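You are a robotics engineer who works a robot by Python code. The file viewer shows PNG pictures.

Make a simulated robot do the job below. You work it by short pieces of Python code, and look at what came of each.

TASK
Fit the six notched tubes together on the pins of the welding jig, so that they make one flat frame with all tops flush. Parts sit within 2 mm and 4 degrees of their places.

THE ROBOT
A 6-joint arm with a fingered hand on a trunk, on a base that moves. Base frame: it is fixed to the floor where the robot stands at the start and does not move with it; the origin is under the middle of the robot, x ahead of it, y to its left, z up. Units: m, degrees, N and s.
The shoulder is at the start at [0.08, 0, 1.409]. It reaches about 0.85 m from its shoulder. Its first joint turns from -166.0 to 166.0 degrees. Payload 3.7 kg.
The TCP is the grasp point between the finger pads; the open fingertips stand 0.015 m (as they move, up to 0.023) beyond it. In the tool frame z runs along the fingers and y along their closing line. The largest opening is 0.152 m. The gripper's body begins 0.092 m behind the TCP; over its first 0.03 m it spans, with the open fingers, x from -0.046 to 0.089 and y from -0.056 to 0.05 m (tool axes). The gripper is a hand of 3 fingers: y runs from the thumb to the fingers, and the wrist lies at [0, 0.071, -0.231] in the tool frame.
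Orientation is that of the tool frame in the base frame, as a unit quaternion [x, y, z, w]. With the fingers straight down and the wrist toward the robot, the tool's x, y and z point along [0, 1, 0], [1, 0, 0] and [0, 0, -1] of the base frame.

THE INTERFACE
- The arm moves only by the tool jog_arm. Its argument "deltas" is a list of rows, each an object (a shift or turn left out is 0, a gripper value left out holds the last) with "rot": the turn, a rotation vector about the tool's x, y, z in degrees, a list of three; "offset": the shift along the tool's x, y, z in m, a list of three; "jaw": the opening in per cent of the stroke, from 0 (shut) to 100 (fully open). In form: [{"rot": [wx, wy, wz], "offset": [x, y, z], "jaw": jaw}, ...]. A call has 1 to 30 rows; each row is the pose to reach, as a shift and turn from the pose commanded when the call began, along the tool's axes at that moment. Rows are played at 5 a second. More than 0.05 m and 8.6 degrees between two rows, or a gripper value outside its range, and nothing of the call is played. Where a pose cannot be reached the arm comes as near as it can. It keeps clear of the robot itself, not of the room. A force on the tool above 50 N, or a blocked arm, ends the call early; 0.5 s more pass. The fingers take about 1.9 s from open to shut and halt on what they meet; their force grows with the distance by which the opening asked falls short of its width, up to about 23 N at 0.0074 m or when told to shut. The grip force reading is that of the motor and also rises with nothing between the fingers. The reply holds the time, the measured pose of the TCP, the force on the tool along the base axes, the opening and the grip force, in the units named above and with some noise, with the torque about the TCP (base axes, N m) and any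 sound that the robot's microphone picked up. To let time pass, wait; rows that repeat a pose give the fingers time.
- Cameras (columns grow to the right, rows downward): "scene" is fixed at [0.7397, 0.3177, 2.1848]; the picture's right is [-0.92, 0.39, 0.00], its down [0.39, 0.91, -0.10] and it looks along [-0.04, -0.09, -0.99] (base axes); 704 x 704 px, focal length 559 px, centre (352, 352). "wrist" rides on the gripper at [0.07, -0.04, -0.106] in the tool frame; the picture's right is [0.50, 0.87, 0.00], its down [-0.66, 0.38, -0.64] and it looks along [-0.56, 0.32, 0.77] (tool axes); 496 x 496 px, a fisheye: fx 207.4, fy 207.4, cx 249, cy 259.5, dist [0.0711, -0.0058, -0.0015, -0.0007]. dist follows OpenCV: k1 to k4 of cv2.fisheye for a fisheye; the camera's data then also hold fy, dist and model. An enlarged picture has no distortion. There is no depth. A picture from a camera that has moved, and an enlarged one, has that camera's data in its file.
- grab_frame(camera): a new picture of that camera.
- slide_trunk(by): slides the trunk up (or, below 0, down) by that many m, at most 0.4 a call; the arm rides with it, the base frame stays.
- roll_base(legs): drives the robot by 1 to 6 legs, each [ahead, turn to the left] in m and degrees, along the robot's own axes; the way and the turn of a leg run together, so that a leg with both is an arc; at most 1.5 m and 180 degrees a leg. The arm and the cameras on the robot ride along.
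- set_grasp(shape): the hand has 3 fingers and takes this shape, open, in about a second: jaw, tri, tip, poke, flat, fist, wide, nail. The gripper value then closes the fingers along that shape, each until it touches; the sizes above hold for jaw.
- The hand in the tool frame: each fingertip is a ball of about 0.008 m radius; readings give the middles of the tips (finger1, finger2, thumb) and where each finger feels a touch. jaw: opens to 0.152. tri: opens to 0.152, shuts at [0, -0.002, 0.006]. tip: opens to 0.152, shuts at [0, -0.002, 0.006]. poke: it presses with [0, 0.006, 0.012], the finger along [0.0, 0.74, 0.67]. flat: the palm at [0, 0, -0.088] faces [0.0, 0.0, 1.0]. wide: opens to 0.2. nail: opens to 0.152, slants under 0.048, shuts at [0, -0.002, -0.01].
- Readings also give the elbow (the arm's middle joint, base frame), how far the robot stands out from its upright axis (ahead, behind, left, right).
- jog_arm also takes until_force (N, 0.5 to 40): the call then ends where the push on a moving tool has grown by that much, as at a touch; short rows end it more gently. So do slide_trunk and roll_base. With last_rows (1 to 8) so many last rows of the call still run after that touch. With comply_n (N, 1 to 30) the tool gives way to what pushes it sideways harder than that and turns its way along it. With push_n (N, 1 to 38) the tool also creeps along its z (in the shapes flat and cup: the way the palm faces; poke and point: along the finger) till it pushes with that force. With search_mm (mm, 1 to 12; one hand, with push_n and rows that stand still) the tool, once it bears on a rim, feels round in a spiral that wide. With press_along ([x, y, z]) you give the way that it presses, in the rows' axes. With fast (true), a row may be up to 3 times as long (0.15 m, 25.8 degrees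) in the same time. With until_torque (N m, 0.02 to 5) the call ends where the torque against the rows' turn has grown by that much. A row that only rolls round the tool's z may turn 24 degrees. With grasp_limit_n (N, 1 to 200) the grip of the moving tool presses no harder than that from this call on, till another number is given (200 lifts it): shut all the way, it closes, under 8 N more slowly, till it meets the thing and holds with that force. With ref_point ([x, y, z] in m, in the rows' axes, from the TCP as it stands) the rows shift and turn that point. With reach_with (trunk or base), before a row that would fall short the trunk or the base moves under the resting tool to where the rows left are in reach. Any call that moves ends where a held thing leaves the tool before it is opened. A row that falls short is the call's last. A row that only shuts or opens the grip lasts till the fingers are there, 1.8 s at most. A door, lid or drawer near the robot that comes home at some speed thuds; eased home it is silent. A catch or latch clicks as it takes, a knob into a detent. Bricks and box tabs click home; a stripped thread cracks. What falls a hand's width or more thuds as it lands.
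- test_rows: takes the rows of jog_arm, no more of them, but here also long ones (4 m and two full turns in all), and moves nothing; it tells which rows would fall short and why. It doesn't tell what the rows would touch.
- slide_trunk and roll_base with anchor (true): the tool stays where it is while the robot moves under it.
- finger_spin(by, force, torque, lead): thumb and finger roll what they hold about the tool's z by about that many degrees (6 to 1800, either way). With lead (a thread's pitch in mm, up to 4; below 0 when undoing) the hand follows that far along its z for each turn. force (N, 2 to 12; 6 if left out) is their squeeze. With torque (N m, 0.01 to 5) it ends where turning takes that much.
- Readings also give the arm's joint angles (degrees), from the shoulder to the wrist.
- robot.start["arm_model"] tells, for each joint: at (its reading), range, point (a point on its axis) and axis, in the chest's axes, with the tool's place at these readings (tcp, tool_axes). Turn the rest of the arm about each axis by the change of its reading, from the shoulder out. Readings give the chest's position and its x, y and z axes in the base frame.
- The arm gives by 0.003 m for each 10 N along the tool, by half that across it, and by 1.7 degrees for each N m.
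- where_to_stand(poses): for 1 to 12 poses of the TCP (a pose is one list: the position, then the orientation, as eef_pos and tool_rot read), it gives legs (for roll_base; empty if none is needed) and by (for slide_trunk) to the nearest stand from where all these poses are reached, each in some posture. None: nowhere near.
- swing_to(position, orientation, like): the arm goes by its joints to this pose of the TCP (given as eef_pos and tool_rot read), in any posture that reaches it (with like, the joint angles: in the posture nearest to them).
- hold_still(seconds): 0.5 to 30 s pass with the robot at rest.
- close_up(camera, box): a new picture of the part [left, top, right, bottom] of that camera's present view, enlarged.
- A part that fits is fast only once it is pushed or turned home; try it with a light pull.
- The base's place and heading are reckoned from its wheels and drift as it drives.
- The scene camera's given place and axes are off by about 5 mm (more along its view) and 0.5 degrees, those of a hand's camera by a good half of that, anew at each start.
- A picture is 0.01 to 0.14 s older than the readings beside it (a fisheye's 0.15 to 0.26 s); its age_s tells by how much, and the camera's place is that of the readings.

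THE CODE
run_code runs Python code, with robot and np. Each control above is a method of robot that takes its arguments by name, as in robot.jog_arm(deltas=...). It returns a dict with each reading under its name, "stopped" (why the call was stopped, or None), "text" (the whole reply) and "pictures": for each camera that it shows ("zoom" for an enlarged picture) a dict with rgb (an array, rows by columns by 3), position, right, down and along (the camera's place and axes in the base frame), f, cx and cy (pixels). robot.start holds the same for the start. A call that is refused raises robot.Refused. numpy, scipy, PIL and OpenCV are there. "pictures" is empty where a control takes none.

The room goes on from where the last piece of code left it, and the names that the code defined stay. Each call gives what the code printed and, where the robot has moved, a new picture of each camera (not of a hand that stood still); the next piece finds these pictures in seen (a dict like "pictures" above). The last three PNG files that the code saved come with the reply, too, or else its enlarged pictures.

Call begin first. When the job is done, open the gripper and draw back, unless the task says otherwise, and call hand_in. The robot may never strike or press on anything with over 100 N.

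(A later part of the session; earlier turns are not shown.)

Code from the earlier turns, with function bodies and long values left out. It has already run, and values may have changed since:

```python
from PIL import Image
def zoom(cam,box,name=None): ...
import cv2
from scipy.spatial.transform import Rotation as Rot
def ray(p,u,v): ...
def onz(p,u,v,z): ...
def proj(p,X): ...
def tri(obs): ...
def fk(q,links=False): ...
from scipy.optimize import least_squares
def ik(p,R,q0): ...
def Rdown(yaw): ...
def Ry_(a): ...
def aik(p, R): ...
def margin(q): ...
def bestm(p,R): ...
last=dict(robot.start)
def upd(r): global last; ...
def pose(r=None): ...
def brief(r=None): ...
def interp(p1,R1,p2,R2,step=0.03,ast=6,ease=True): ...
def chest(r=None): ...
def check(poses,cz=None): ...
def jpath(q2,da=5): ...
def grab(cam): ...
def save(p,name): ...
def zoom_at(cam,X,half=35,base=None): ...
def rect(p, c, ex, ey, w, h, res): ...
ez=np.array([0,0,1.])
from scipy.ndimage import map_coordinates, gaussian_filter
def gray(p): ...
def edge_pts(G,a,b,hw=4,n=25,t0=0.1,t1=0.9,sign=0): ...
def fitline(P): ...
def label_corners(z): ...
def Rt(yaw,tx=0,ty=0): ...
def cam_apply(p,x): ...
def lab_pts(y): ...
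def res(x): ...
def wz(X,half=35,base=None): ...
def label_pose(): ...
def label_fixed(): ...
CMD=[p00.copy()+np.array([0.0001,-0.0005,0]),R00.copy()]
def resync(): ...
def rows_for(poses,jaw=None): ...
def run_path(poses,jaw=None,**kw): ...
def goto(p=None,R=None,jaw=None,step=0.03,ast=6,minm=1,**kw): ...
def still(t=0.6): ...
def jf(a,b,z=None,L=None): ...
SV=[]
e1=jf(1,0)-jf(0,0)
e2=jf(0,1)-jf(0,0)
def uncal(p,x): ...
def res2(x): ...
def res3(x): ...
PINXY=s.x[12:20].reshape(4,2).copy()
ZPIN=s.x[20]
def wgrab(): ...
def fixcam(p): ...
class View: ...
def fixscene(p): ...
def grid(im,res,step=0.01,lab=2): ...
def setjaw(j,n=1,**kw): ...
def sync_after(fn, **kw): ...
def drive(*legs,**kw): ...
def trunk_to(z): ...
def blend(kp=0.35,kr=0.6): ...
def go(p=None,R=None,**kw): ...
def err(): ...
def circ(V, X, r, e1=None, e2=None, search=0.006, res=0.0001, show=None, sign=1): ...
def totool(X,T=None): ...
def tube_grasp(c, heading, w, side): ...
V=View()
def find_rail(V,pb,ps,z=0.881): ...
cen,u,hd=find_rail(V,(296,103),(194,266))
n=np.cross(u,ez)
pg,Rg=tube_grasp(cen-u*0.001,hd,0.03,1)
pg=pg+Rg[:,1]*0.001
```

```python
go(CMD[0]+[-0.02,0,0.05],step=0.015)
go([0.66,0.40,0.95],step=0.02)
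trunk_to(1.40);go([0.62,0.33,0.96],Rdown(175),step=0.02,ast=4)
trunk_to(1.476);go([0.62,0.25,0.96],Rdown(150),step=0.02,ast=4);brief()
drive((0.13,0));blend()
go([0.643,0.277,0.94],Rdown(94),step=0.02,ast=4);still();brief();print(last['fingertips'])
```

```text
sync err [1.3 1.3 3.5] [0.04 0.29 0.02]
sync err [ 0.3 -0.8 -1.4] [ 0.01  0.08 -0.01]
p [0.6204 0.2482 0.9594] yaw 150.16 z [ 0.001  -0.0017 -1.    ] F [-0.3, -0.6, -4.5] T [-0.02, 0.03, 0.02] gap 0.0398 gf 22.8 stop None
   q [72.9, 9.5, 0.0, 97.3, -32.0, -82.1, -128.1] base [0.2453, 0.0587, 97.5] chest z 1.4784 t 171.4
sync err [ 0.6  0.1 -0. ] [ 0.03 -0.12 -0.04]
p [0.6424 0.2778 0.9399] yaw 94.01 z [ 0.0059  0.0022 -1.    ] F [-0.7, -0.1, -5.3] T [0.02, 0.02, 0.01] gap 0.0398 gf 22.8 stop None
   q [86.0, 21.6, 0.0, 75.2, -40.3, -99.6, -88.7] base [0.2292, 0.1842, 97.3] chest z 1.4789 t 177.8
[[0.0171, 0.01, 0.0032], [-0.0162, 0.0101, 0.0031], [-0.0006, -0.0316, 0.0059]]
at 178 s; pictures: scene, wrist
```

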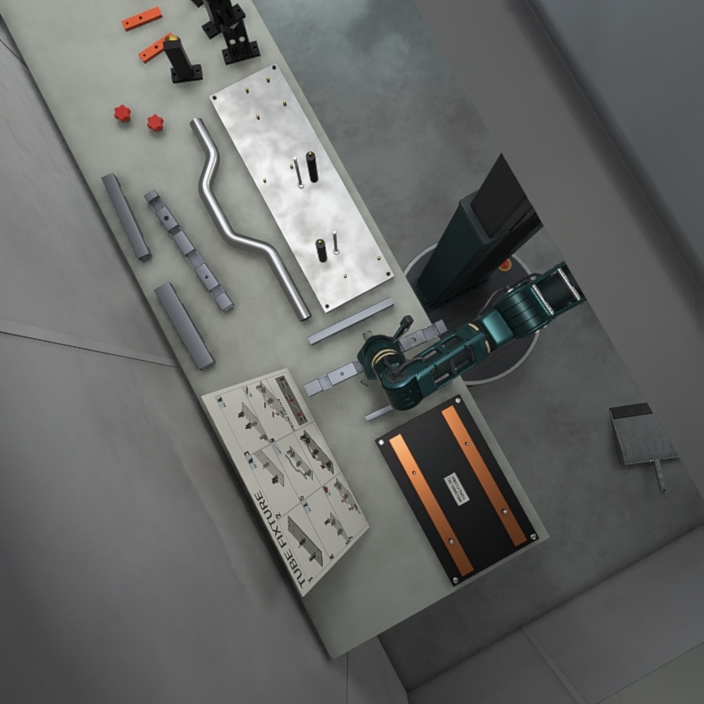

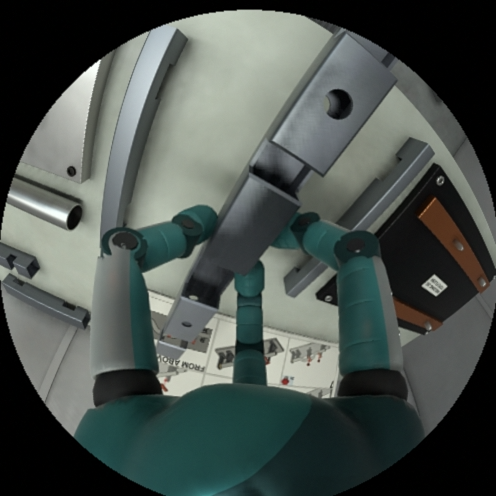

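```python
go([0.643,0.277,0.878],Rdown(94),step=0.015)
r=goto([0.643,0.277,0.863],Rdown(94),step=0.002,until_force=3.5);still();print(last['mean force'] if 'mean force' in last else last['text']);brief()
```

```text
STOPPED stopped in row 11: the force on the tool changed by as much as was asked; the commanded pose now lies on the row's line, as far along as the tool got
[0.5, 0.49, -4.35]
p [0.6434 0.2772 0.8666] yaw 94.01 z [-0.0018 -0.0061 -1.    ] F [0.2, 0.9, -2.8] T [0.01, -0.04, 0.05] gap 0.0399 gf 23.4 stop None
   q [86.0, 24.8, 0.0, 53.8, -40.0, -85.9, -77.2] base [0.2292, 0.1842, 97.3] chest z 1.478 t 183.2
at 183 s; pictures: scene, wrist
```

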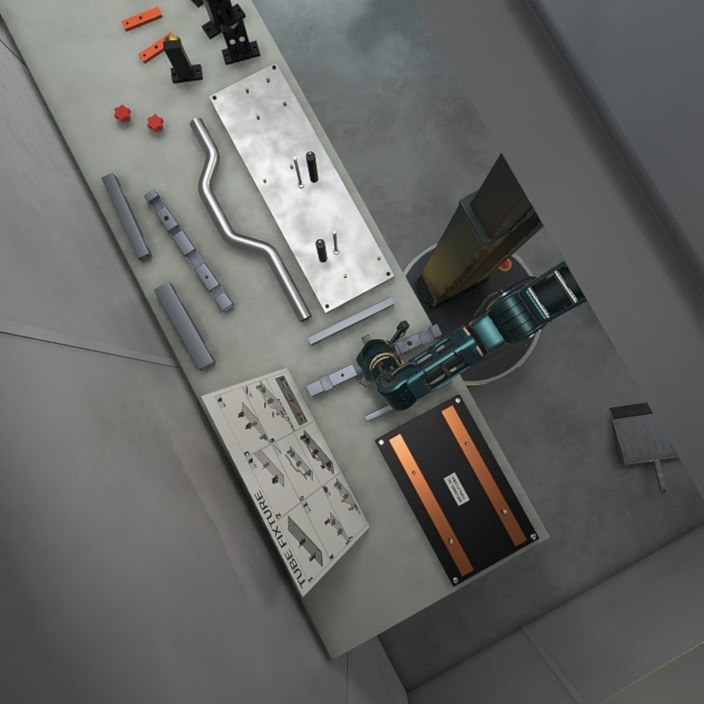

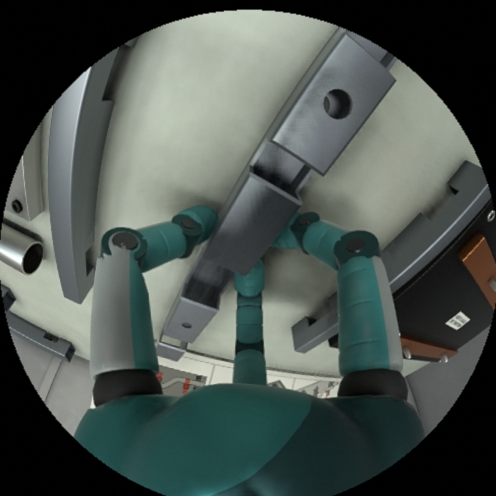

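```python
def run_path(poses,jaw=None,**kw):
    r=None
    for i in range(0,len(poses),30):
        ch=poses[i:i+30];start=(CMD[0].copy(),CMD[1].copy())
        r=upd(robot.jog_arm(deltas=rows_for(ch,jaw),**kw))
        if r['stopped']:
            print('STOPPED',r['stopped'][:110]);p,R=pose()
            if 'row\'s line' in r['stopped']:
                seq=[start]+list(ch);best=None
                for (a,Ra),(b,Rb) in zip(seq[:-1],seq[1:]):
                    t=np.clip((p-a)@(b-a)/max((b-a)@(b-a),1e-12),0,1);x=a+t*(b-a);e=np.linalg.norm(p-x)
                    if best is None or e<best[0]: best=(e,x,Rot.from_rotvec(t*Rot.from_matrix(Rb@Ra.T).as_rotvec()).as_matrix()@Ra)
                CMD[0],CMD[1]=best[1],best[2]
            else: resync()
            break
        CMD[0],CMD[1]=np.array(ch[-1][0]),np.array(ch[-1][1])
        p,R=pose()
        if np.linalg.norm(p-CMD[0])>0.008: print('OFF TARGET',p-CMD[0],r['text']);resync();break
    return r
def step(dv,**kw): return run_path([(CMD[0]+np.array(dv),CMD[1])],**kw)
def mf(t=0.8):
    r=still(t);return np.array(r['mean force']),np.array(r['wrist_torque'])
for i in range(4):
    step([0,0,-0.0007]);f,t=mf();print(f,t)
    if f[2]>-1.2: break
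setjaw(42,4);still();print(last['text'])
goto(CMD[0]+[0,0,0.05],step=0.012,until_force=6);go(CMD[0]+[0,0,0.03]);still()
```

```text
[-0.64  0.04 -0.3 ] [0.   0.02 0.03]
time_s: 187.9
eef_pos: [0.6437, 0.2774, 0.8667]
tool_rot: [-0.035, 0.999, -0.003, -0.001]
contact_force: [-0.1, 0.3, -0.5]
mean force: [-0.12, -0.03, 0.13]
wrist_torque: [0.01, 0.05, -0.01]
finger_gap: 0.0643
grasp_force: 0.1
shape: jaw
fingertips: [[0.0351, 0.0205, 0.0068], [-0.0351, 0.0208, 0.0052], [-0.0002, -0.0402, 0.0061]]
joint angles: [85.9, 25.0, 0.0, 53.3, -40.1, -85.8, -77.0]
elbow: [0.3948, 0.2994, 1.1881]
trunk travel left (down, up): [-0.839, 0.001]
robot x, y, heading: [0.2292, 0.1842, 97.3]
stands out: [0.268, 0.268, 0.304, 0.493]
chest position: [0.2323, 0.1852, 1.4784]
chest axes: [[-0.1259, 0.992, 0.0], [-0.992, -0.1259, 0.0001], [0.0001, 0.0, 1.0]]
at 192 s; pictures: scene, wrist
```

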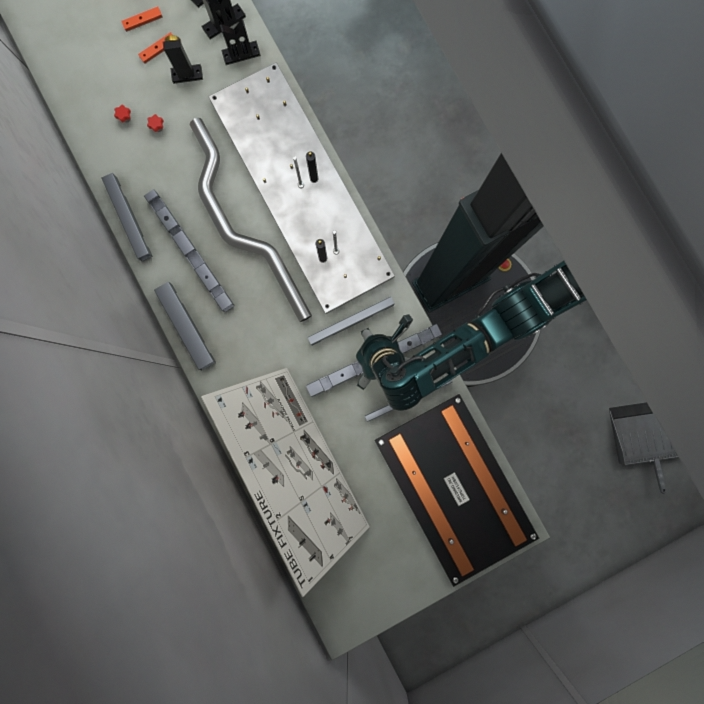

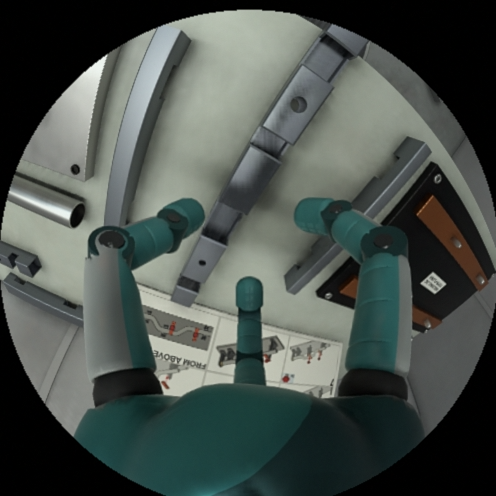

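```python
V=View()
cen,u,hd=find_rail(V,(298,103),(202,263),0.88);n=np.cross(u,ez)
ims=[]
for c_ in (-0.09,0.09): ims.append(grid(V.ortho(cen+u*c_,u,n,0.18,0.045,0.00015),0.00015,0.005,2))
Image.fromarray(np.concatenate(ims,0)).save('z1.png')
for nm,a_,b_ in [('c1',(176,28),(122,226)),('c2',(407,138),(287,272))]:
    print(nm,onz(V.p,*a_,0.88),onz(V.p,*b_,0.88))
ims=[]
for a_,b_,sg in [((176,28),(122,226),1),((407,138),(287,272),-1)]:
    A=onz(V.p,*a_,0.88);B=onz(V.p,*b_,0.88);uu=(B-A)/np.linalg.norm(B-A);c_=(A+B)/2;c_[2]=0.865
    ims.append(grid(V.ortho(c_,uu,-ez,0.26,0.05,0.0002),0.0002))
Image.fromarray(np.concatenate(ims,0)).save('z2.png')
```

```text
holes [0.5528 0.2592 0.88  ] [0.7274 0.2714 0.88  ] r 6.17 4.3 spacing 175.03 heading 3.98
c1 [0.5503 0.1536 0.88  ] [0.7302 0.1768 0.88  ]
c2 [0.5062 0.348  0.88  ] [0.6862 0.3565 0.88  ]
at 192 s; pictures: holes.png, z1.png, z2.png
```

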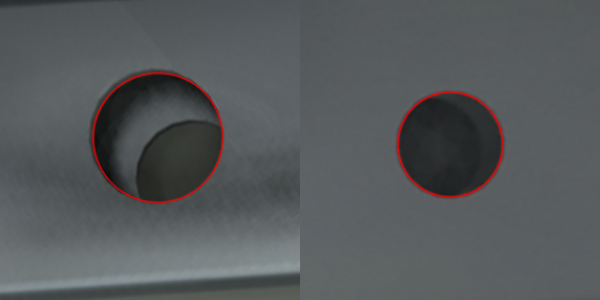

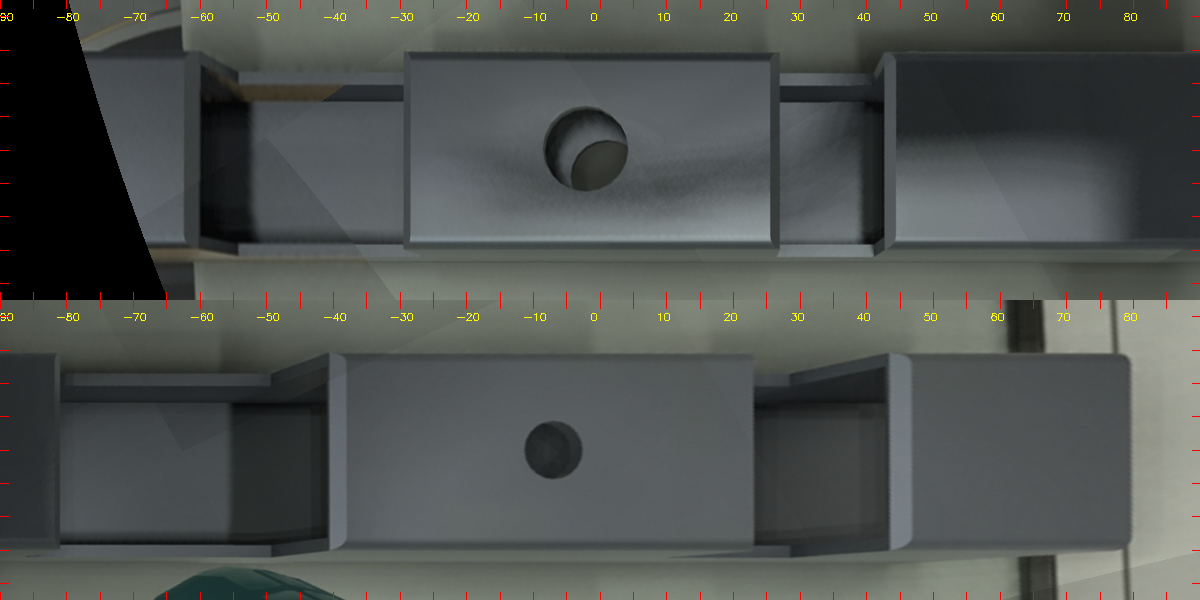

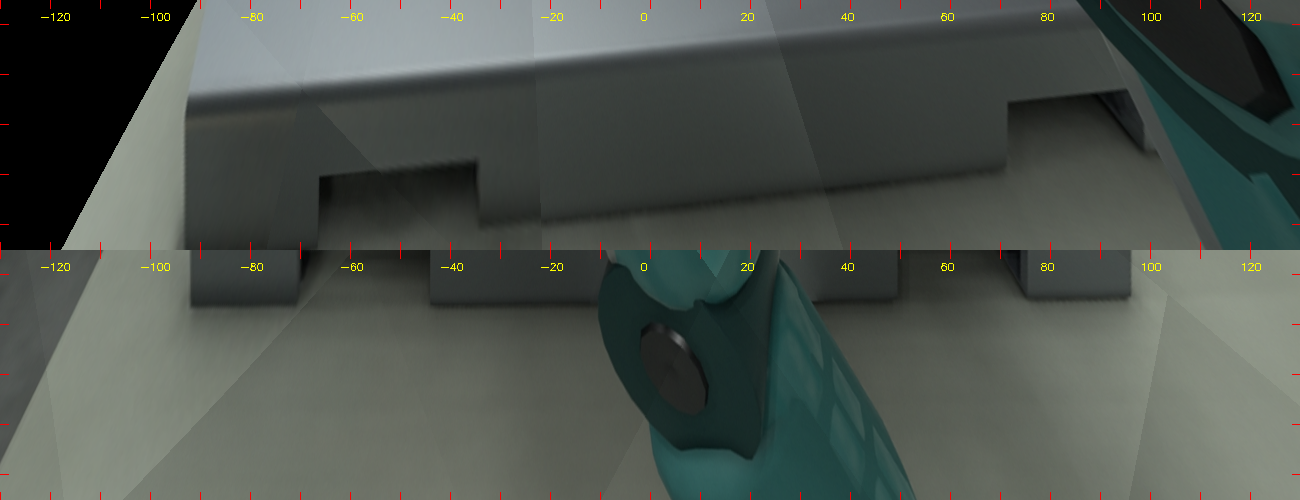

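```python
RAILMID=cen.copy()
def jgo(p,R,zmin=0.93,dry=False):
    c,C=chest();m,qt=bestm(C.T@(np.array(p)-c),C.T@R)
    ps=jpath(qt)[:-1]+[(np.array(p,float),R)]
    P=np.array([a for a,b in ps]);print('margin',int(m),min(check(ps)),'n',len(ps),'min',P.min(0),'max',P.max(0))
    if dry: return ps
    assert P[:,2].min()>zmin and min(check(ps))>0
    ps=interp(CMD[0],CMD[1],*ps[0],0.012,2.5,False)+ps[1:-1]+interp(*ps[-2],*ps[-1],0.012,2.5,False)
    r=run_path(ps);blend(0.6,0.8);return r
go([0.62,0.27,0.98],Rdown(105))
drive((-0.10,0));blend()
pg,Rg=tube_grasp(RAILMID,hd,0.03,-1)
ps=jgo(np.r_[pg[:2],0.97],Rg,dry=True)
```

```text
sync err [ 0.8 -2.3 -0.8] [ 0.19  0.23 -0.03]
margin 13 13 n 34 min [0.6422 0.1811 0.9667] max [0.7449 0.2579 0.9921]
at 195 s; pictures: scene, wrist
```

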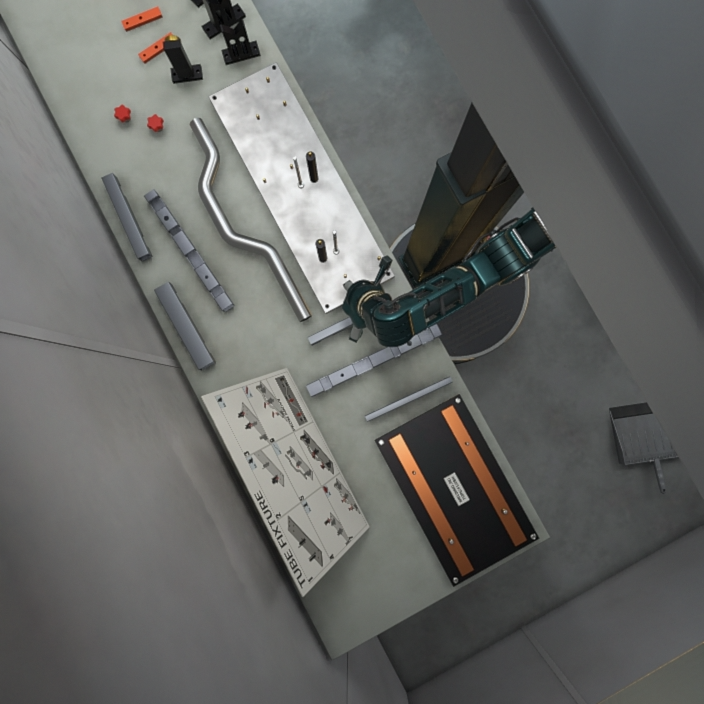

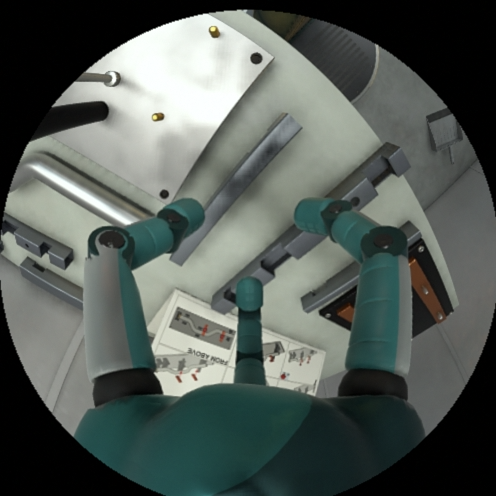

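```python
jgo(np.r_[pg[:2],0.97],Rg);go(np.r_[pg[:2],0.94],Rg);still();brief()
V=View()
def find_rail_near(V,cen,u,z=0.88,search=0.008):
    sh=[];hb,rb=circ(V,np.r_[(cen-u*0.092)[:2],z],0.0063,show=sh,search=search);hs,rs=circ(V,np.r_[(cen+u*0.083)[:2],z],0.0043,show=sh,search=search)
    u=(hs-hb)/np.linalg.norm(hs-hb);hd=np.degrees(np.arctan2(u[1],u[0]))
    print('holes',hb,hs,'r',round(rb*1000,2),round(rs*1000,2),'spacing',round(np.linalg.norm(hb-hs)*1000,2),'heading',round(hd,2))
    Image.fromarray(np.concatenate(sh,1)).save('holes.png')
    return (hb+hs)/2+u*0.0045,u,hd
cen,u,hd=find_rail_near(V,RAILMID,u)
```

```text
margin 13 13 n 34 min [0.6422 0.1811 0.9667] max [0.7449 0.2579 0.9921]
p [0.645  0.2568 0.9393] yaw -86.10 z [-0.0037 -0.0081 -1.    ] F [-0.3, -1.1, 0.1] T [0.02, -0.01, -0.02] gap 0.0642 gf 0.1 stop None
   q [94.4, 20.6, 0.0, 76.8, 39.9, -96.6, 93.9] base [0.2442, 0.0901, 97.2] chest z 1.4792 t 205.2
holes [0.5556 0.2599 0.88  ] [0.7298 0.2722 0.88  ] r 6.27 4.3 spacing 174.63 heading 4.05
at 205 s; pictures: scene, wrist, holes.png
```

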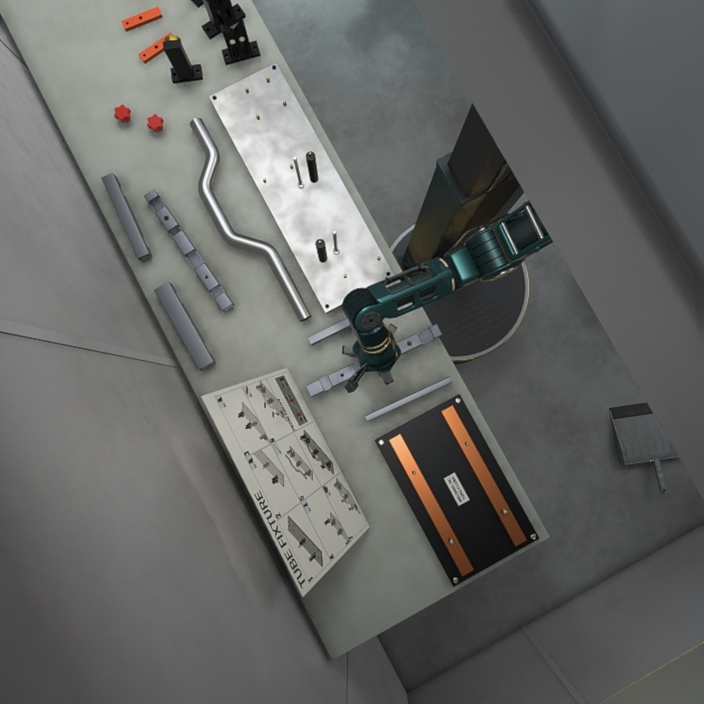

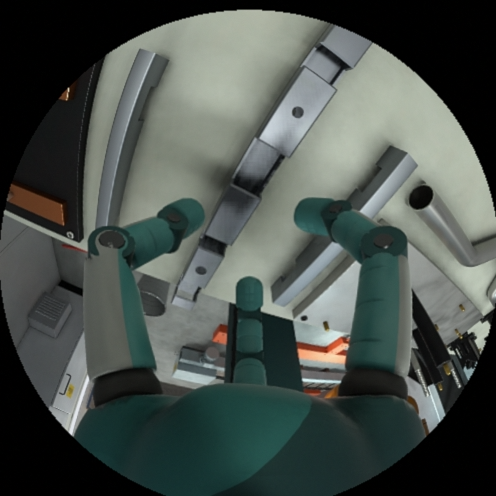

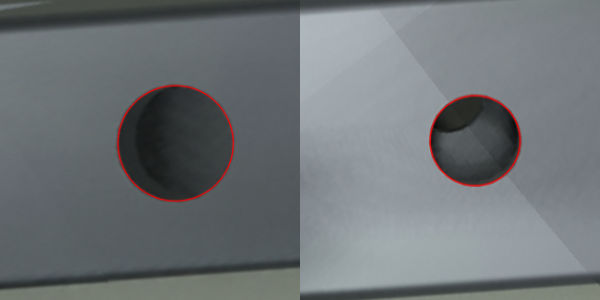

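```python
def descend(c,hd,w,side,jaw,z=0.867,extra=0.0015):
    pg,Rg=tube_grasp(c,hd,w,side);pg=pg+Rg[:,1]*extra
    setjaw(jaw,2)
    go(np.r_[pg[:2],0.905],Rg,step=0.015)
    goto(np.r_[pg[:2],z],Rg,step=0.008,until_force=4);f,t=mf();err();print('F',f,'touch',last.get('touch'),last['stopped'])
descend(cen,hd,0.03,-1,40)
```

```text
read-cmd [-0.3  1.   0.4] [ 0.11  0.   -0.03]
F [-0.09  0.07  0.05] touch None None
at 210 s; pictures: scene, wrist
```

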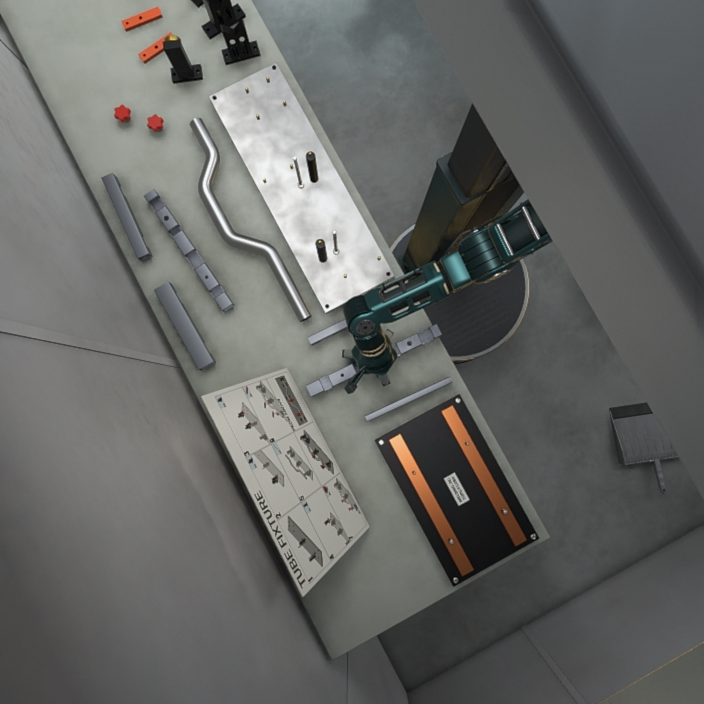

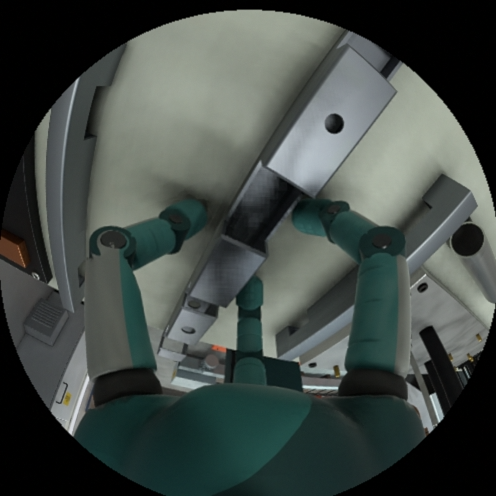

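```python
def mkT(c,hd,pitch=0,roll=0): return (np.array(c,float),Rot.from_euler('ZYX',[hd,pitch,roll],degrees=True).as_matrix())
def seg(a,b,nrm,k=3):
    a,b=np.array(a,float)/1000,np.array(b,float)/1000
    return [(a+(b-a)*(i+.5)/k,(b-a)/k,np.array(nrm,float)) for i in range(k)]
def ring(x,r,k=12):
    return [(np.array([x+r*np.cos(t),r*np.sin(t),0])/1000,np.array([-np.sin(t),np.cos(t),0])*r*0.2/1000,np.array([np.cos(t),np.sin(t),0])) for t in np.arange(k)*2*np.pi/k]
NOTCH=[(-135,30),(-55,15),(30,40),(125,20)]
RAILM=ring(-92,6.3)+ring(83,4.3)
for c_,w_ in NOTCH:
    for sg in (-1,1): RAILM+=seg((c_+sg*(w_/2+1.9),-12,0),(c_+sg*(w_/2+1.9),12,0),(1,0,0))
RAILF=[]
for c_,w_ in NOTCH:
    for y_ in (-15,15): RAILF+=seg((c_-w_/2+2,y_,-15),(c_+w_/2-2,y_,-15),(0,1,0),3)
def measure_edges(V,T,M,hw=0.0007,gmin=0.03,mask=None):
    c,R=T;ss=np.arange(-hw-0.0004,hw+0.00041,0.00005);out=[]
    for k,(a,d,nr) in enumerate(M):
        if mask is not None and not mask(a): continue
        P=a[None,None]+ss[:,None,None]*nr+np.linspace(-.45,.45,9)[None,:,None]*d
        col=V.sample(P.reshape(-1,3)@R.T+c).reshape(len(ss),9,3)
        if col.sum(2).min()<=0: continue
        if ((col[...,1]-col[...,0])/(col[...,1]+5)>0.3).mean()>0.05: continue
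        pr=np.log(col.mean((1,2))+8);g=np.abs(np.gradient(gaussian_filter(pr,1.5)));i=int(np.argmax(g[8:-8]))+8
        if g[i]*8<gmin or g[i]<g[i-1] or g[i]<g[i+1]: continue
        lo,hi=i-5,i+6;w=np.clip(g[lo:hi]-0.5*g[i],0,None);s_=w@ss[lo:hi]/w.sum()
        out.append((k,(a+s_*nr)@R.T+c,s_))
    return out
def fit_pose(V,T,M,hws=(0.001,0.0006),prior=(0.003,0.003,0.003,0.02,0.02,0.02),mask=None,verbose=True):
    o=V.p['position'];c0,R0_=T;pr=np.array(prior);x=np.zeros(6)
    mk=lambda x:(c0+R0_@x[:3],R0_@Rot.from_rotvec(x[3:]).as_matrix())
    for hw in hws:
        E=measure_edges(V,mk(x),M,hw,mask=mask)
        A=np.array([M[k][0] for k,_,_ in E]);D=np.array([M[k][1] for k,_,_ in E]);Xo=np.array([X for _,X,_ in E])
        def f(x):
            c,R=mk(x);a=A@R.T+c;nn=np.cross(Xo-o,D@R.T);nn/=np.linalg.norm(nn,axis=1)[:,None]
            return np.r_[((a-o)*nn).sum(1)/0.00006,x/pr]
        s=least_squares(f,x,x_scale=1e-3,loss='cauchy');x=s.x
    r=s.fun[:-6]*0.06
    if verbose: print('fit n',len(E),'inl',(abs(r)<0.12).sum(),'med %.3f'%np.median(abs(r)),'d',np.round(x[:3]*1000,2),np.round(np.degrees(x[3:]),2))
    return mk(x)
def inhand(T,tool=None):
    p,R=tool or CMD;return (R.T@(T[0]-p),R.T@T[1])
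def fromhand(H,tool=None):
    p,R=tool or CMD;return (p+R@H[0],R@H[1])
def showT(T,nm=''): print(nm,np.round(T[0]*1000,2),np.round(Rot.from_matrix(T[1]).as_euler('ZYX',degrees=True),2))
def overlay(V,T,M,w,h,res,off=(0,0,0)):
    c,R=T;c0=c+R@np.array(off);im=V.ortho(c0,R[:,0],-R[:,1],w,h,res);o=V.p['position'];H,Wd=im.shape[:2];im=np.ascontiguousarray(im)
    for a,d,nr in M:
        q=[]
        for t in (-.25,.25):
            X=R@(a+t*d)+c;v=X-o;X=o+v*((c0-o)@R[:,2])/(v@R[:,2]);l=(X-c0)@R
            q.append((int(((Wd-1)/2+l[0]/res)*16),int(((H-1)/2-l[1]/res)*16)))
        cv2.line(im,q[0],q[1],(255,40,40),1,cv2.LINE_AA,4)
    return im
def close_lift(w,lift=0.012):
    j=((w+0.016)*4/3-0.016)/0.152*100
    setjaw(j+1.5,2);setjaw(j-3,2);setjaw(0,3);still()
    goto(CMD[0]+[0,0,lift],step=0.004);f,t=mf(1);print('F',f,'T',t,'gap',last['finger_gap'],last['fingertips'],last.get('touch'))
V=View();c_,u_,h_=find_rail_near(V,cen,u,search=0.004)
T0=fit_pose(V,mkT(c_,h_),RAILM+RAILF);showT(T0,'table');showT(inhand(T0),'in tool before')
close_lift(0.03)
V=View();T1=fromhand(inhand(T0,V.tool if False else (CMD[0]-[0,0,0.012],CMD[1])))
c_,u_,h_=find_rail_near(V,T1[0],T1[1][:,0],z=T1[0][2],search=0.004)
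T1=fit_pose(V,mkT(c_,h_),RAILM+RAILF);showT(T1,'held');H=inhand(T1);showT(H,'in tool')
Image.fromarray(np.concatenate([overlay(V,T1,RAILM+RAILF,0.18,0.055,0.00015,(x_,0,0)) for x_ in (-0.08,0.07)],0)).save('z1.png')
```

```text
holes [0.5568 0.2581 0.88  ] [0.7303 0.2705 0.88  ] r 6.24 4.33 spacing 173.89 heading 4.08
fit n 60 inl 59 med 0.018 d [-0.5  -0.15 -0.43] [ 0.08 -0.11  0.02]
table [647.57 264.46 879.57] [ 4.1  -0.11  0.08]
in tool before [  0.27  -7.2  -12.57] [  -0.06    0.11 -179.92]
F [ 0.14  0.15 -4.71] T [-0.02  0.01 -0.02] gap 0.0419 [[0.0152, 0.0081, 0.0015], [-0.015, 0.009, 0.0024], [0.0001, -0.032, 0.006]] [[0.015, 0.002, 0.0062], [-0.0157, 0.0031, 0.0065], [0.0, -0.0266, 0.0062]]
holes [0.5542 0.2552 0.8916] [0.7299 0.2754 0.8916] r 6.05 4.38 spacing 176.88 heading 6.56
fit n 39 inl 20 med 0.095 d [0.78 0.4  0.84] [-0.14 -0.18 -0.05]
held [647.22 266.27 892.41] [ 6.5  -0.18 -0.14]
in tool [  0.05  -9.03 -13.41] [ -2.46   0.18 179.86]
at 218 s; pictures: scene, wrist, holes.png, z1.png
```

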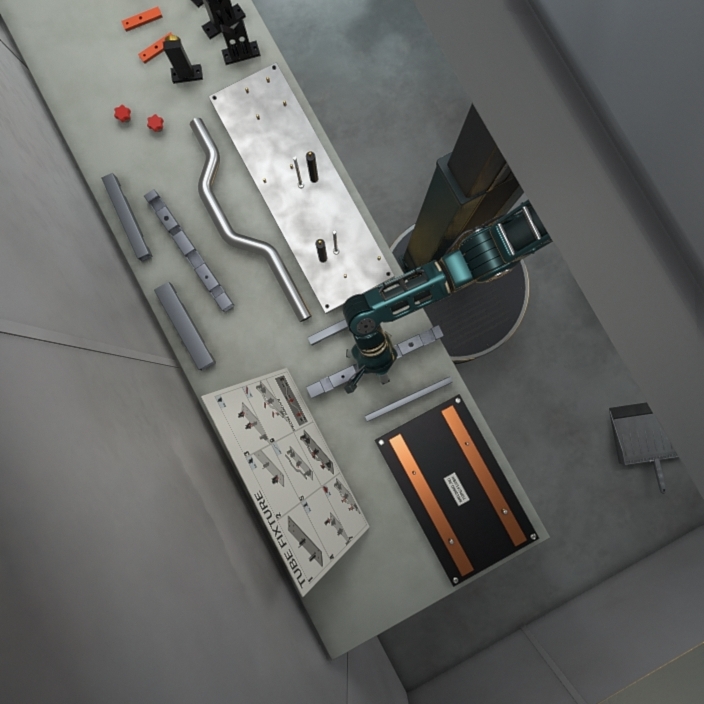

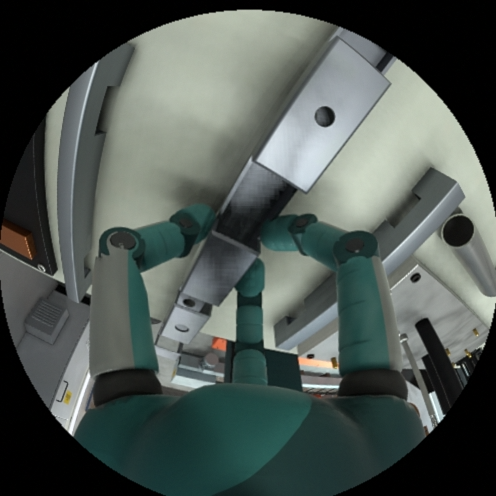

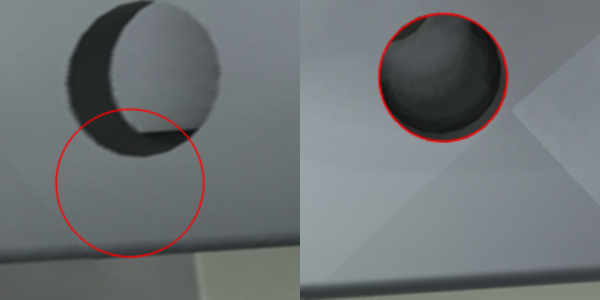

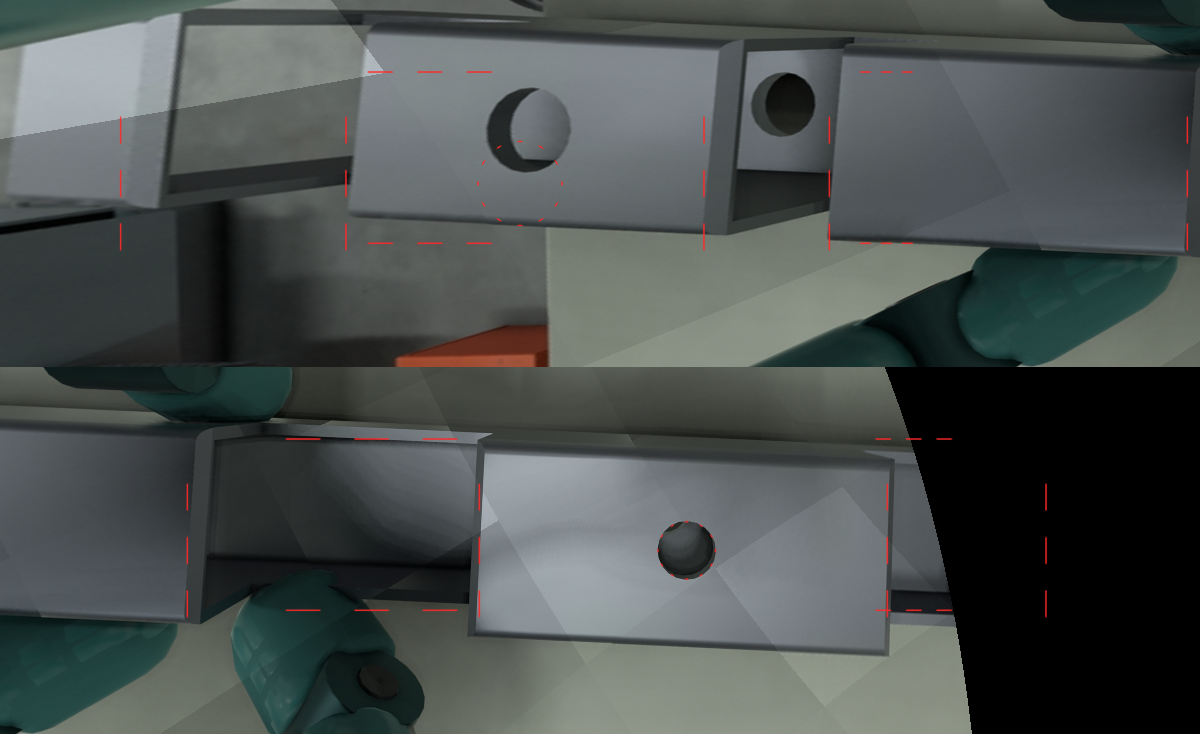

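```python
c_,u_,h_=find_rail_near(V,T1[0]+[0,0.004,0],T0[1][:,0],z=T1[0][2],search=0.006)
T1=fit_pose(V,mkT(c_,h_),RAILM+RAILF,hws=(0.001,0.001,0.0006),prior=(0.003,0.003,0.003,0.05,0.03,0.02));showT(T1,'held');H=inhand(T1);showT(H,'in tool')
Image.fromarray(np.concatenate([overlay(V,T1,RAILM+RAILF,0.18,0.055,0.00015,(x_,0,0)) for x_ in (-0.08,0.07)],0)).save('z1.png')
zz=zoom('wrist',[170,170,330,330],'z2.png')
```

```text
holes [0.5568 0.2641 0.8924] [0.7297 0.2756 0.8924] r 6.18 4.35 spacing 173.32 heading 3.8
fit n 58 inl 54 med 0.016 d [-0.83 -0.13 -0.42] [-1.87 -0.33  0.09]
held [646.92 269.99 891.99] [ 3.89 -0.33 -1.87]
in tool [  0.02 -12.76 -12.99] [  0.15   0.33 178.13]
at 218 s; pictures: holes.png, z1.png, z2.png
```

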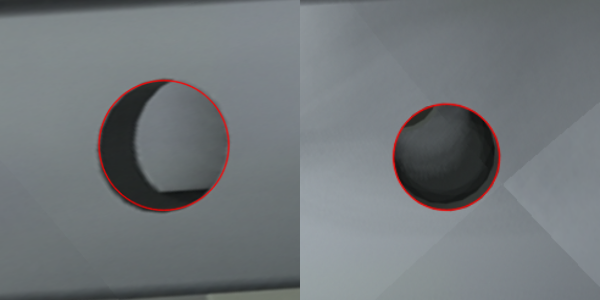

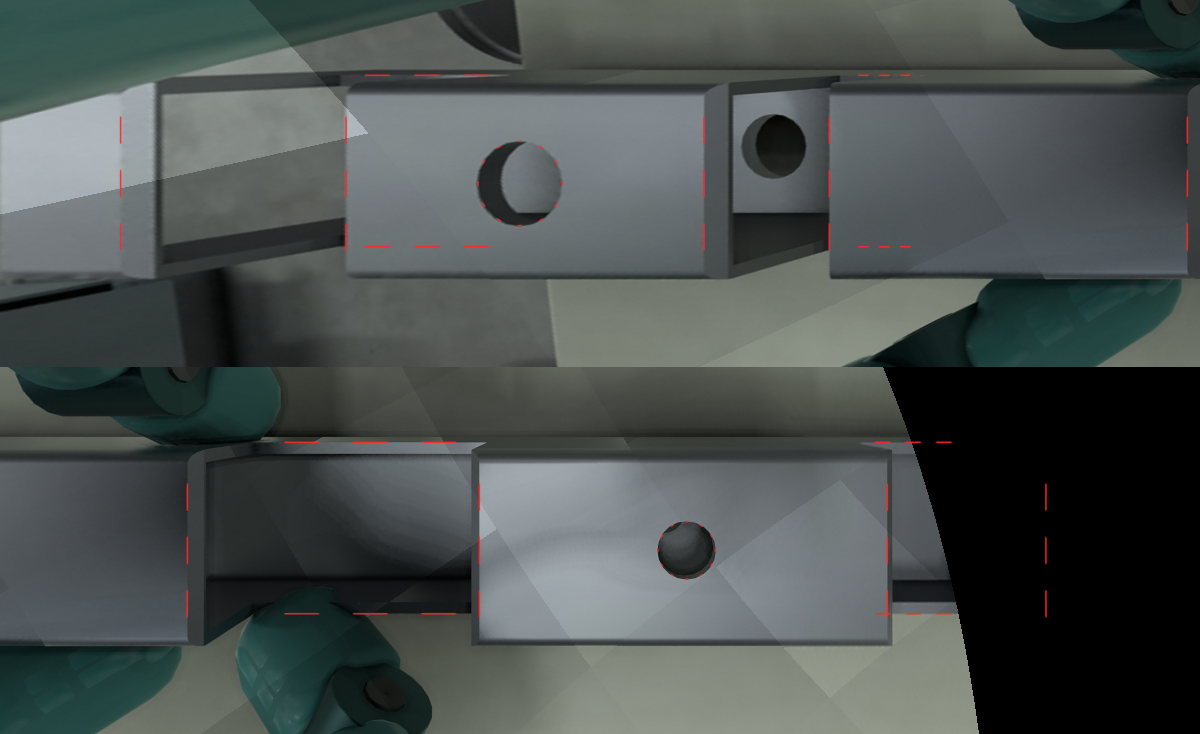

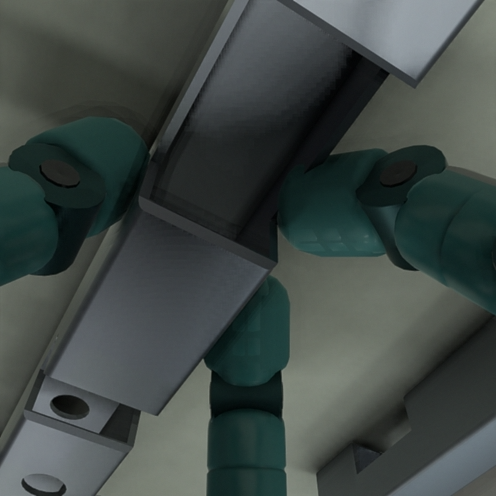

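```python
go([0.63,0.25,0.95],step=0.015)
go([0.60,0.16,0.96],Rdown(-130),step=0.02,ast=4)
drive((0.35,0));blend();brief()
```

```text
sync err [ 1.   0.6 -0.6] [0.08 0.01 0.05]
p [0.5605 0.5069 0.96  ] yaw -130.13 z [-0.0019  0.0007 -1.    ] F [0.1, 0.5, -4.2] T [-0.01, 0.02, 0.02] gap 0.0417 gf 22.6 stop None
   q [108.0, 5.4, 0.0, 103.0, 34.3, -86.9, 123.9] base [0.2029, 0.4325, 96.9] chest z 1.4794 t 226.2
at 226 s; pictures: scene, wrist
```

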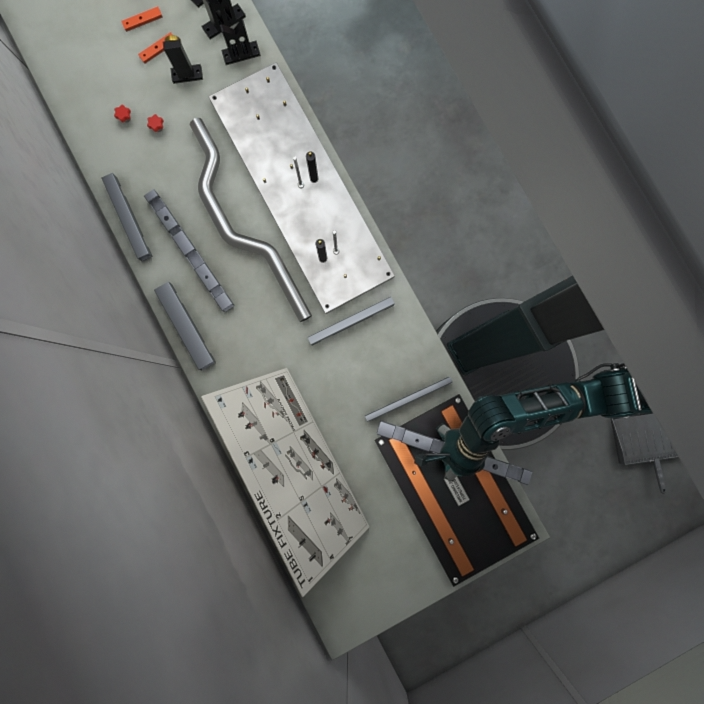

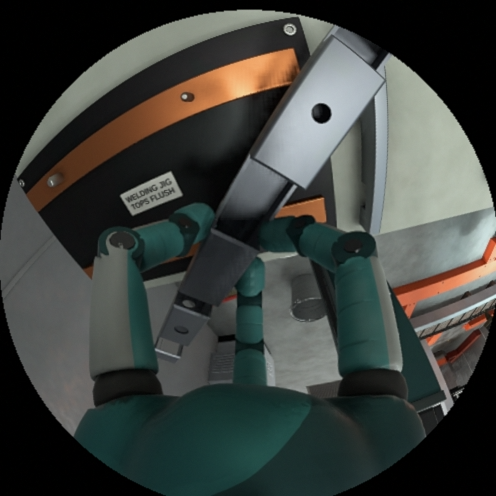

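```python
def label_from(V,uv,half=45):
    u_,v_=uv;n_=V.n
    zz=zoom(V.cam,[max(0,int(u_-half)),max(0,int(v_-half)),min(n_,int(u_+half)),min(n_,int(v_+half))]);C=label_corners(zz)
    for k in ['position','right','down','along']: zz[k]=V.p[k]
    X=np.array([onz(zz,a,b,0.862) for a,b in C]);e=(X[3]+X[2]-X[0]-X[1])
    print('label',X.mean(0),np.degrees(np.arctan2(e[1],e[0]))-90,'len',np.linalg.norm(e)/2)
    return mkT(X.mean(0),np.degrees(np.arctan2(e[1],e[0]))-90)
still();V=View()
J=label_from(V,(149,192),40)
ims=[grid(V.ortho(J[0]+J[1]@[0.07,0,z_],J[1][:,1],J[1][:,0],0.37,0.06,0.0003),0.0003) for z_ in (0.005,ZPIN-0.862)]
Image.fromarray(np.concatenate(ims,0)).save('z1.png')
# strip height from earlier survey views
for zt in (0.865,0.867,0.869):
    row=[]
    for v,k in [(SV[0],0),(SV[1],0),(SV[3],0),(SV[1],1),(SV[2],1),(SV[3],1),(SV[2],2),(SV[3],3)]:
        im=rect(v['pins'][k],jf(*PINXY[k]+[0,-0.012],zt),e1,-e2,0.04,0.004,0.0001).astype(float);pr=(im[...,0]-im[...,2]).mean(0);g=np.gradient(gaussian_filter(pr,1))
        row.append(((np.argmax(g)-199.5)/10,(np.argmin(g)-199.5)/10))
    print(zt,row)
```

```text
label [0.58   0.6119 0.862 ] 6.801061868033841 len 0.0699069226647257
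0.865 [(np.float64(-18.65), np.float64(11.85)), (np.float64(-17.25), np.float64(12.95)), (np.float64(-15.25), np.float64(15.55)), (np.float64(-11.75), np.float64(18.55)), (np.float64(-16.05), np.float64(14.65)), (np.float64(-11.65), np.float64(19.35)), (np.float64(-19.85), np.float64(10.65)), (np.float64(-11.95), np.float64(18.35))]
0.867 [(np.float64(-17.55), np.float64(12.75)), (np.float64(-16.45), np.float64(13.45)), (np.float64(-14.85), np.float64(15.75)), (np.float64(-12.45), np.float64(17.55)), (np.float64(-15.75), np.float64(14.65)), (np.float64(-12.65), np.float64(18.05)), (np.float64(-18.45), np.float64(12.05)), (np.float64(-12.85), np.float64(17.15))]
0.869 [(np.float64(-16.35), np.float64(13.55)), (np.float64(-15.75), np.float64(13.95)), (np.float64(-14.35), np.float64(15.85)), (np.float64(-13.05), np.float64(16.65)), (np.float64(-15.35), np.float64(14.75)), (np.float64(-13.55), np.float64(16.85)), (np.float64(-16.75), np.float64(13.45)), (np.float64(-13.85), np.float64(15.85))]
at 227 s; pictures: scene, wrist, z1.png
```

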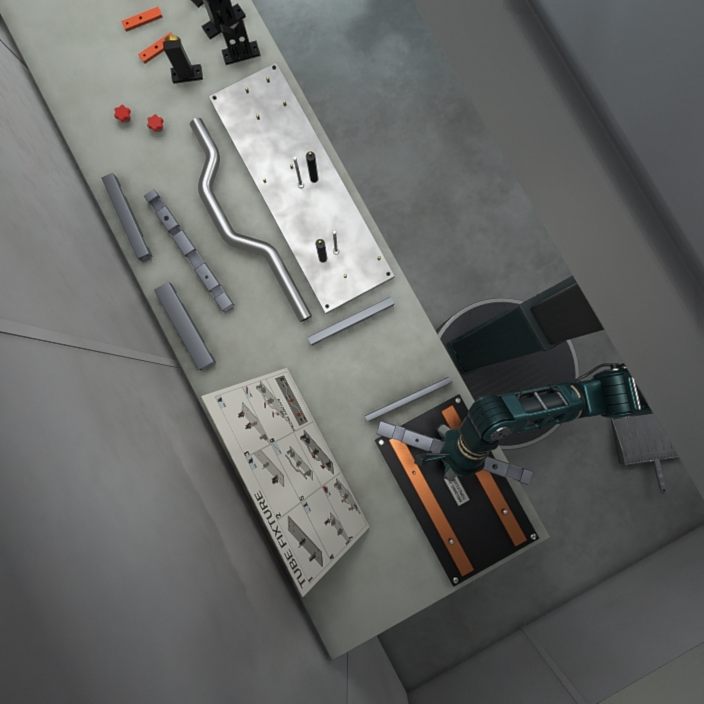

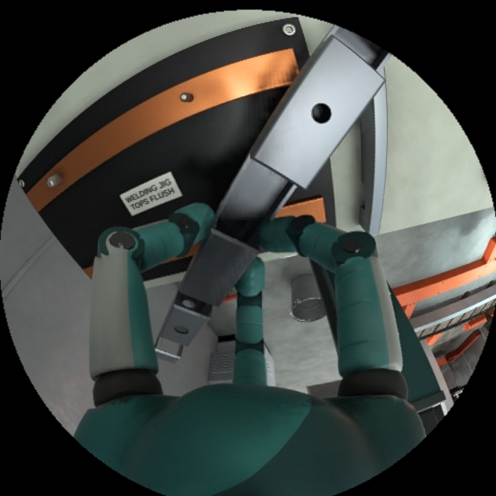

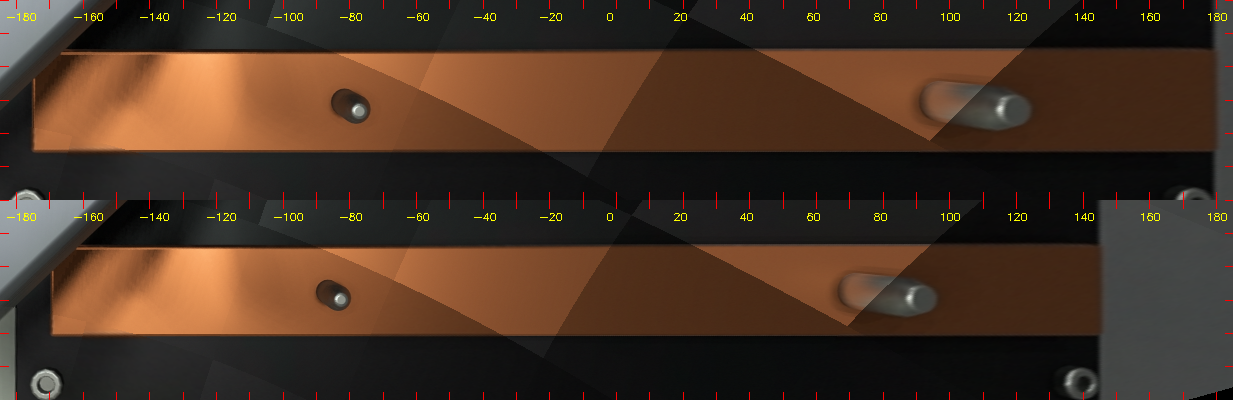

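```python
go([0.58,0.36,0.97],Rdown(-150),step=0.02,ast=4)
drive((0.28,0));blend();brief()
def rail_target(J,a,h):
    # rail frame: origin top centre, x toward small hole (jig -b)
    return (J[0]+J[1]@[a,0,0.040+h],J[1]@np.array([[0,1,0],[-1,0,0],[0,0,1.]]))
def tool_for(T,H):
    R=T[1]@H[1].T;return T[0]-R@H[0],R
for cz in (1.479,1.45,1.42,1.39): print(cz,check([tool_for(rail_target(J,a_,h_),H) for a_ in (0.07,-0.07) for h_ in (0.06,0.02,0)],cz))
```

```text
sync err [-1.1 -0.  -1. ] [ 0.05 -0.03  0.13]
p [0.5458 0.6405 0.9686] yaw -149.90 z [ 0.001   0.0017 -1.    ] F [0.9, -0.2, -4.4] T [-0.03, 0.03, 0.01] gap 0.0413 gf 23.0 stop None
   q [127.5, 13.8, 0.0, 93.7, 34.2, -85.7, 123.5] base [0.1712, 0.7144, 96.8] chest z 1.4791 t 232.3
1.479 [29, 34, 29, 28, 28, 28]
1.45 [26, 30, 32, 28, 28, 28]
1.42 [23, 27, 29, 28, 28, 28]
1.39 [21, 24, 26, 23, 28, 28]
at 232 s; pictures: scene, wrist
```

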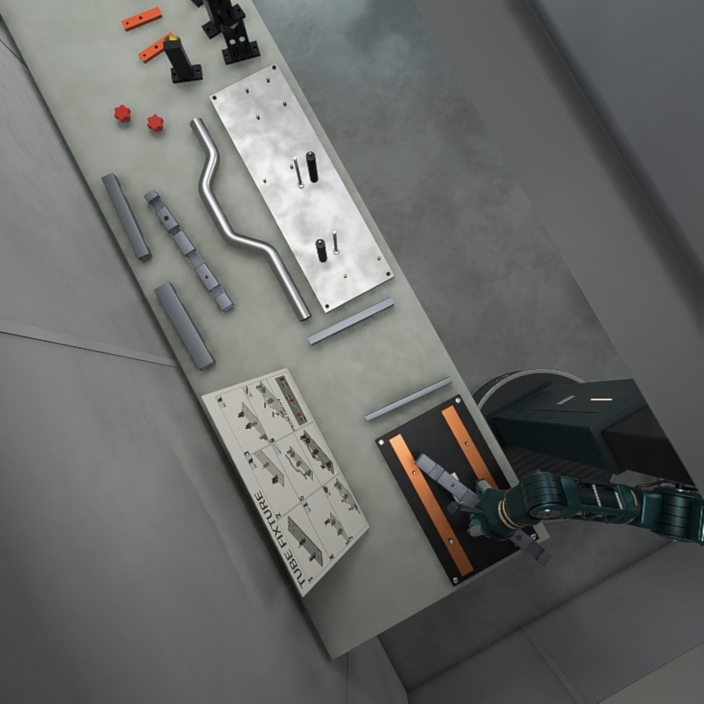

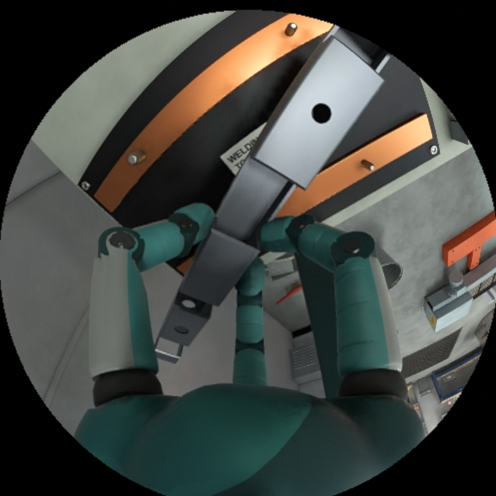

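```python
go(*tool_for(rail_target(J,0.045,0.06),H),step=0.02,ast=4)
go(*tool_for(rail_target(J,0.045,0.032),H),step=0.01);still();brief()
V=View()
Th=fit_pose(V,fromhand(H),RAILM+RAILF,hws=(0.001,0.0006),prior=(0.003,0.003,0.003,0.05,0.03,0.02));H=inhand(Th);showT(H,'in tool')
ims=[V.ortho(J[0]+J[1]@[0.07,b_,0.0272],J[1][:,0],-J[1][:,1],0.04,0.04,0.0001) for b_ in (-0.083,0.092)]
Image.fromarray(grid(np.concatenate(ims,1),0.0001,0.005)).save('z1.png')
```

```text
p [0.6127 0.6149 0.9209] yaw -172.95 z [ 0.0375  0.0122 -0.9992] F [-0.1, -0.3, -3.7] T [0.04, 0.09, -0.03] gap 0.0413 gf 22.9 stop None
   q [124.1, 21.2, 0.0, 71.1, 26.5, -58.7, 139.0] base [0.1712, 0.7144, 96.8] chest z 1.4791 t 237.0
fit n 32 inl 24 med 0.070 d [0.12 0.85 0.65] [-0.1  -0.22  0.52]
in tool [  0.14 -13.63 -13.62] [ -0.37   0.53 178.02]
at 237 s; pictures: scene, wrist, z1.png
```

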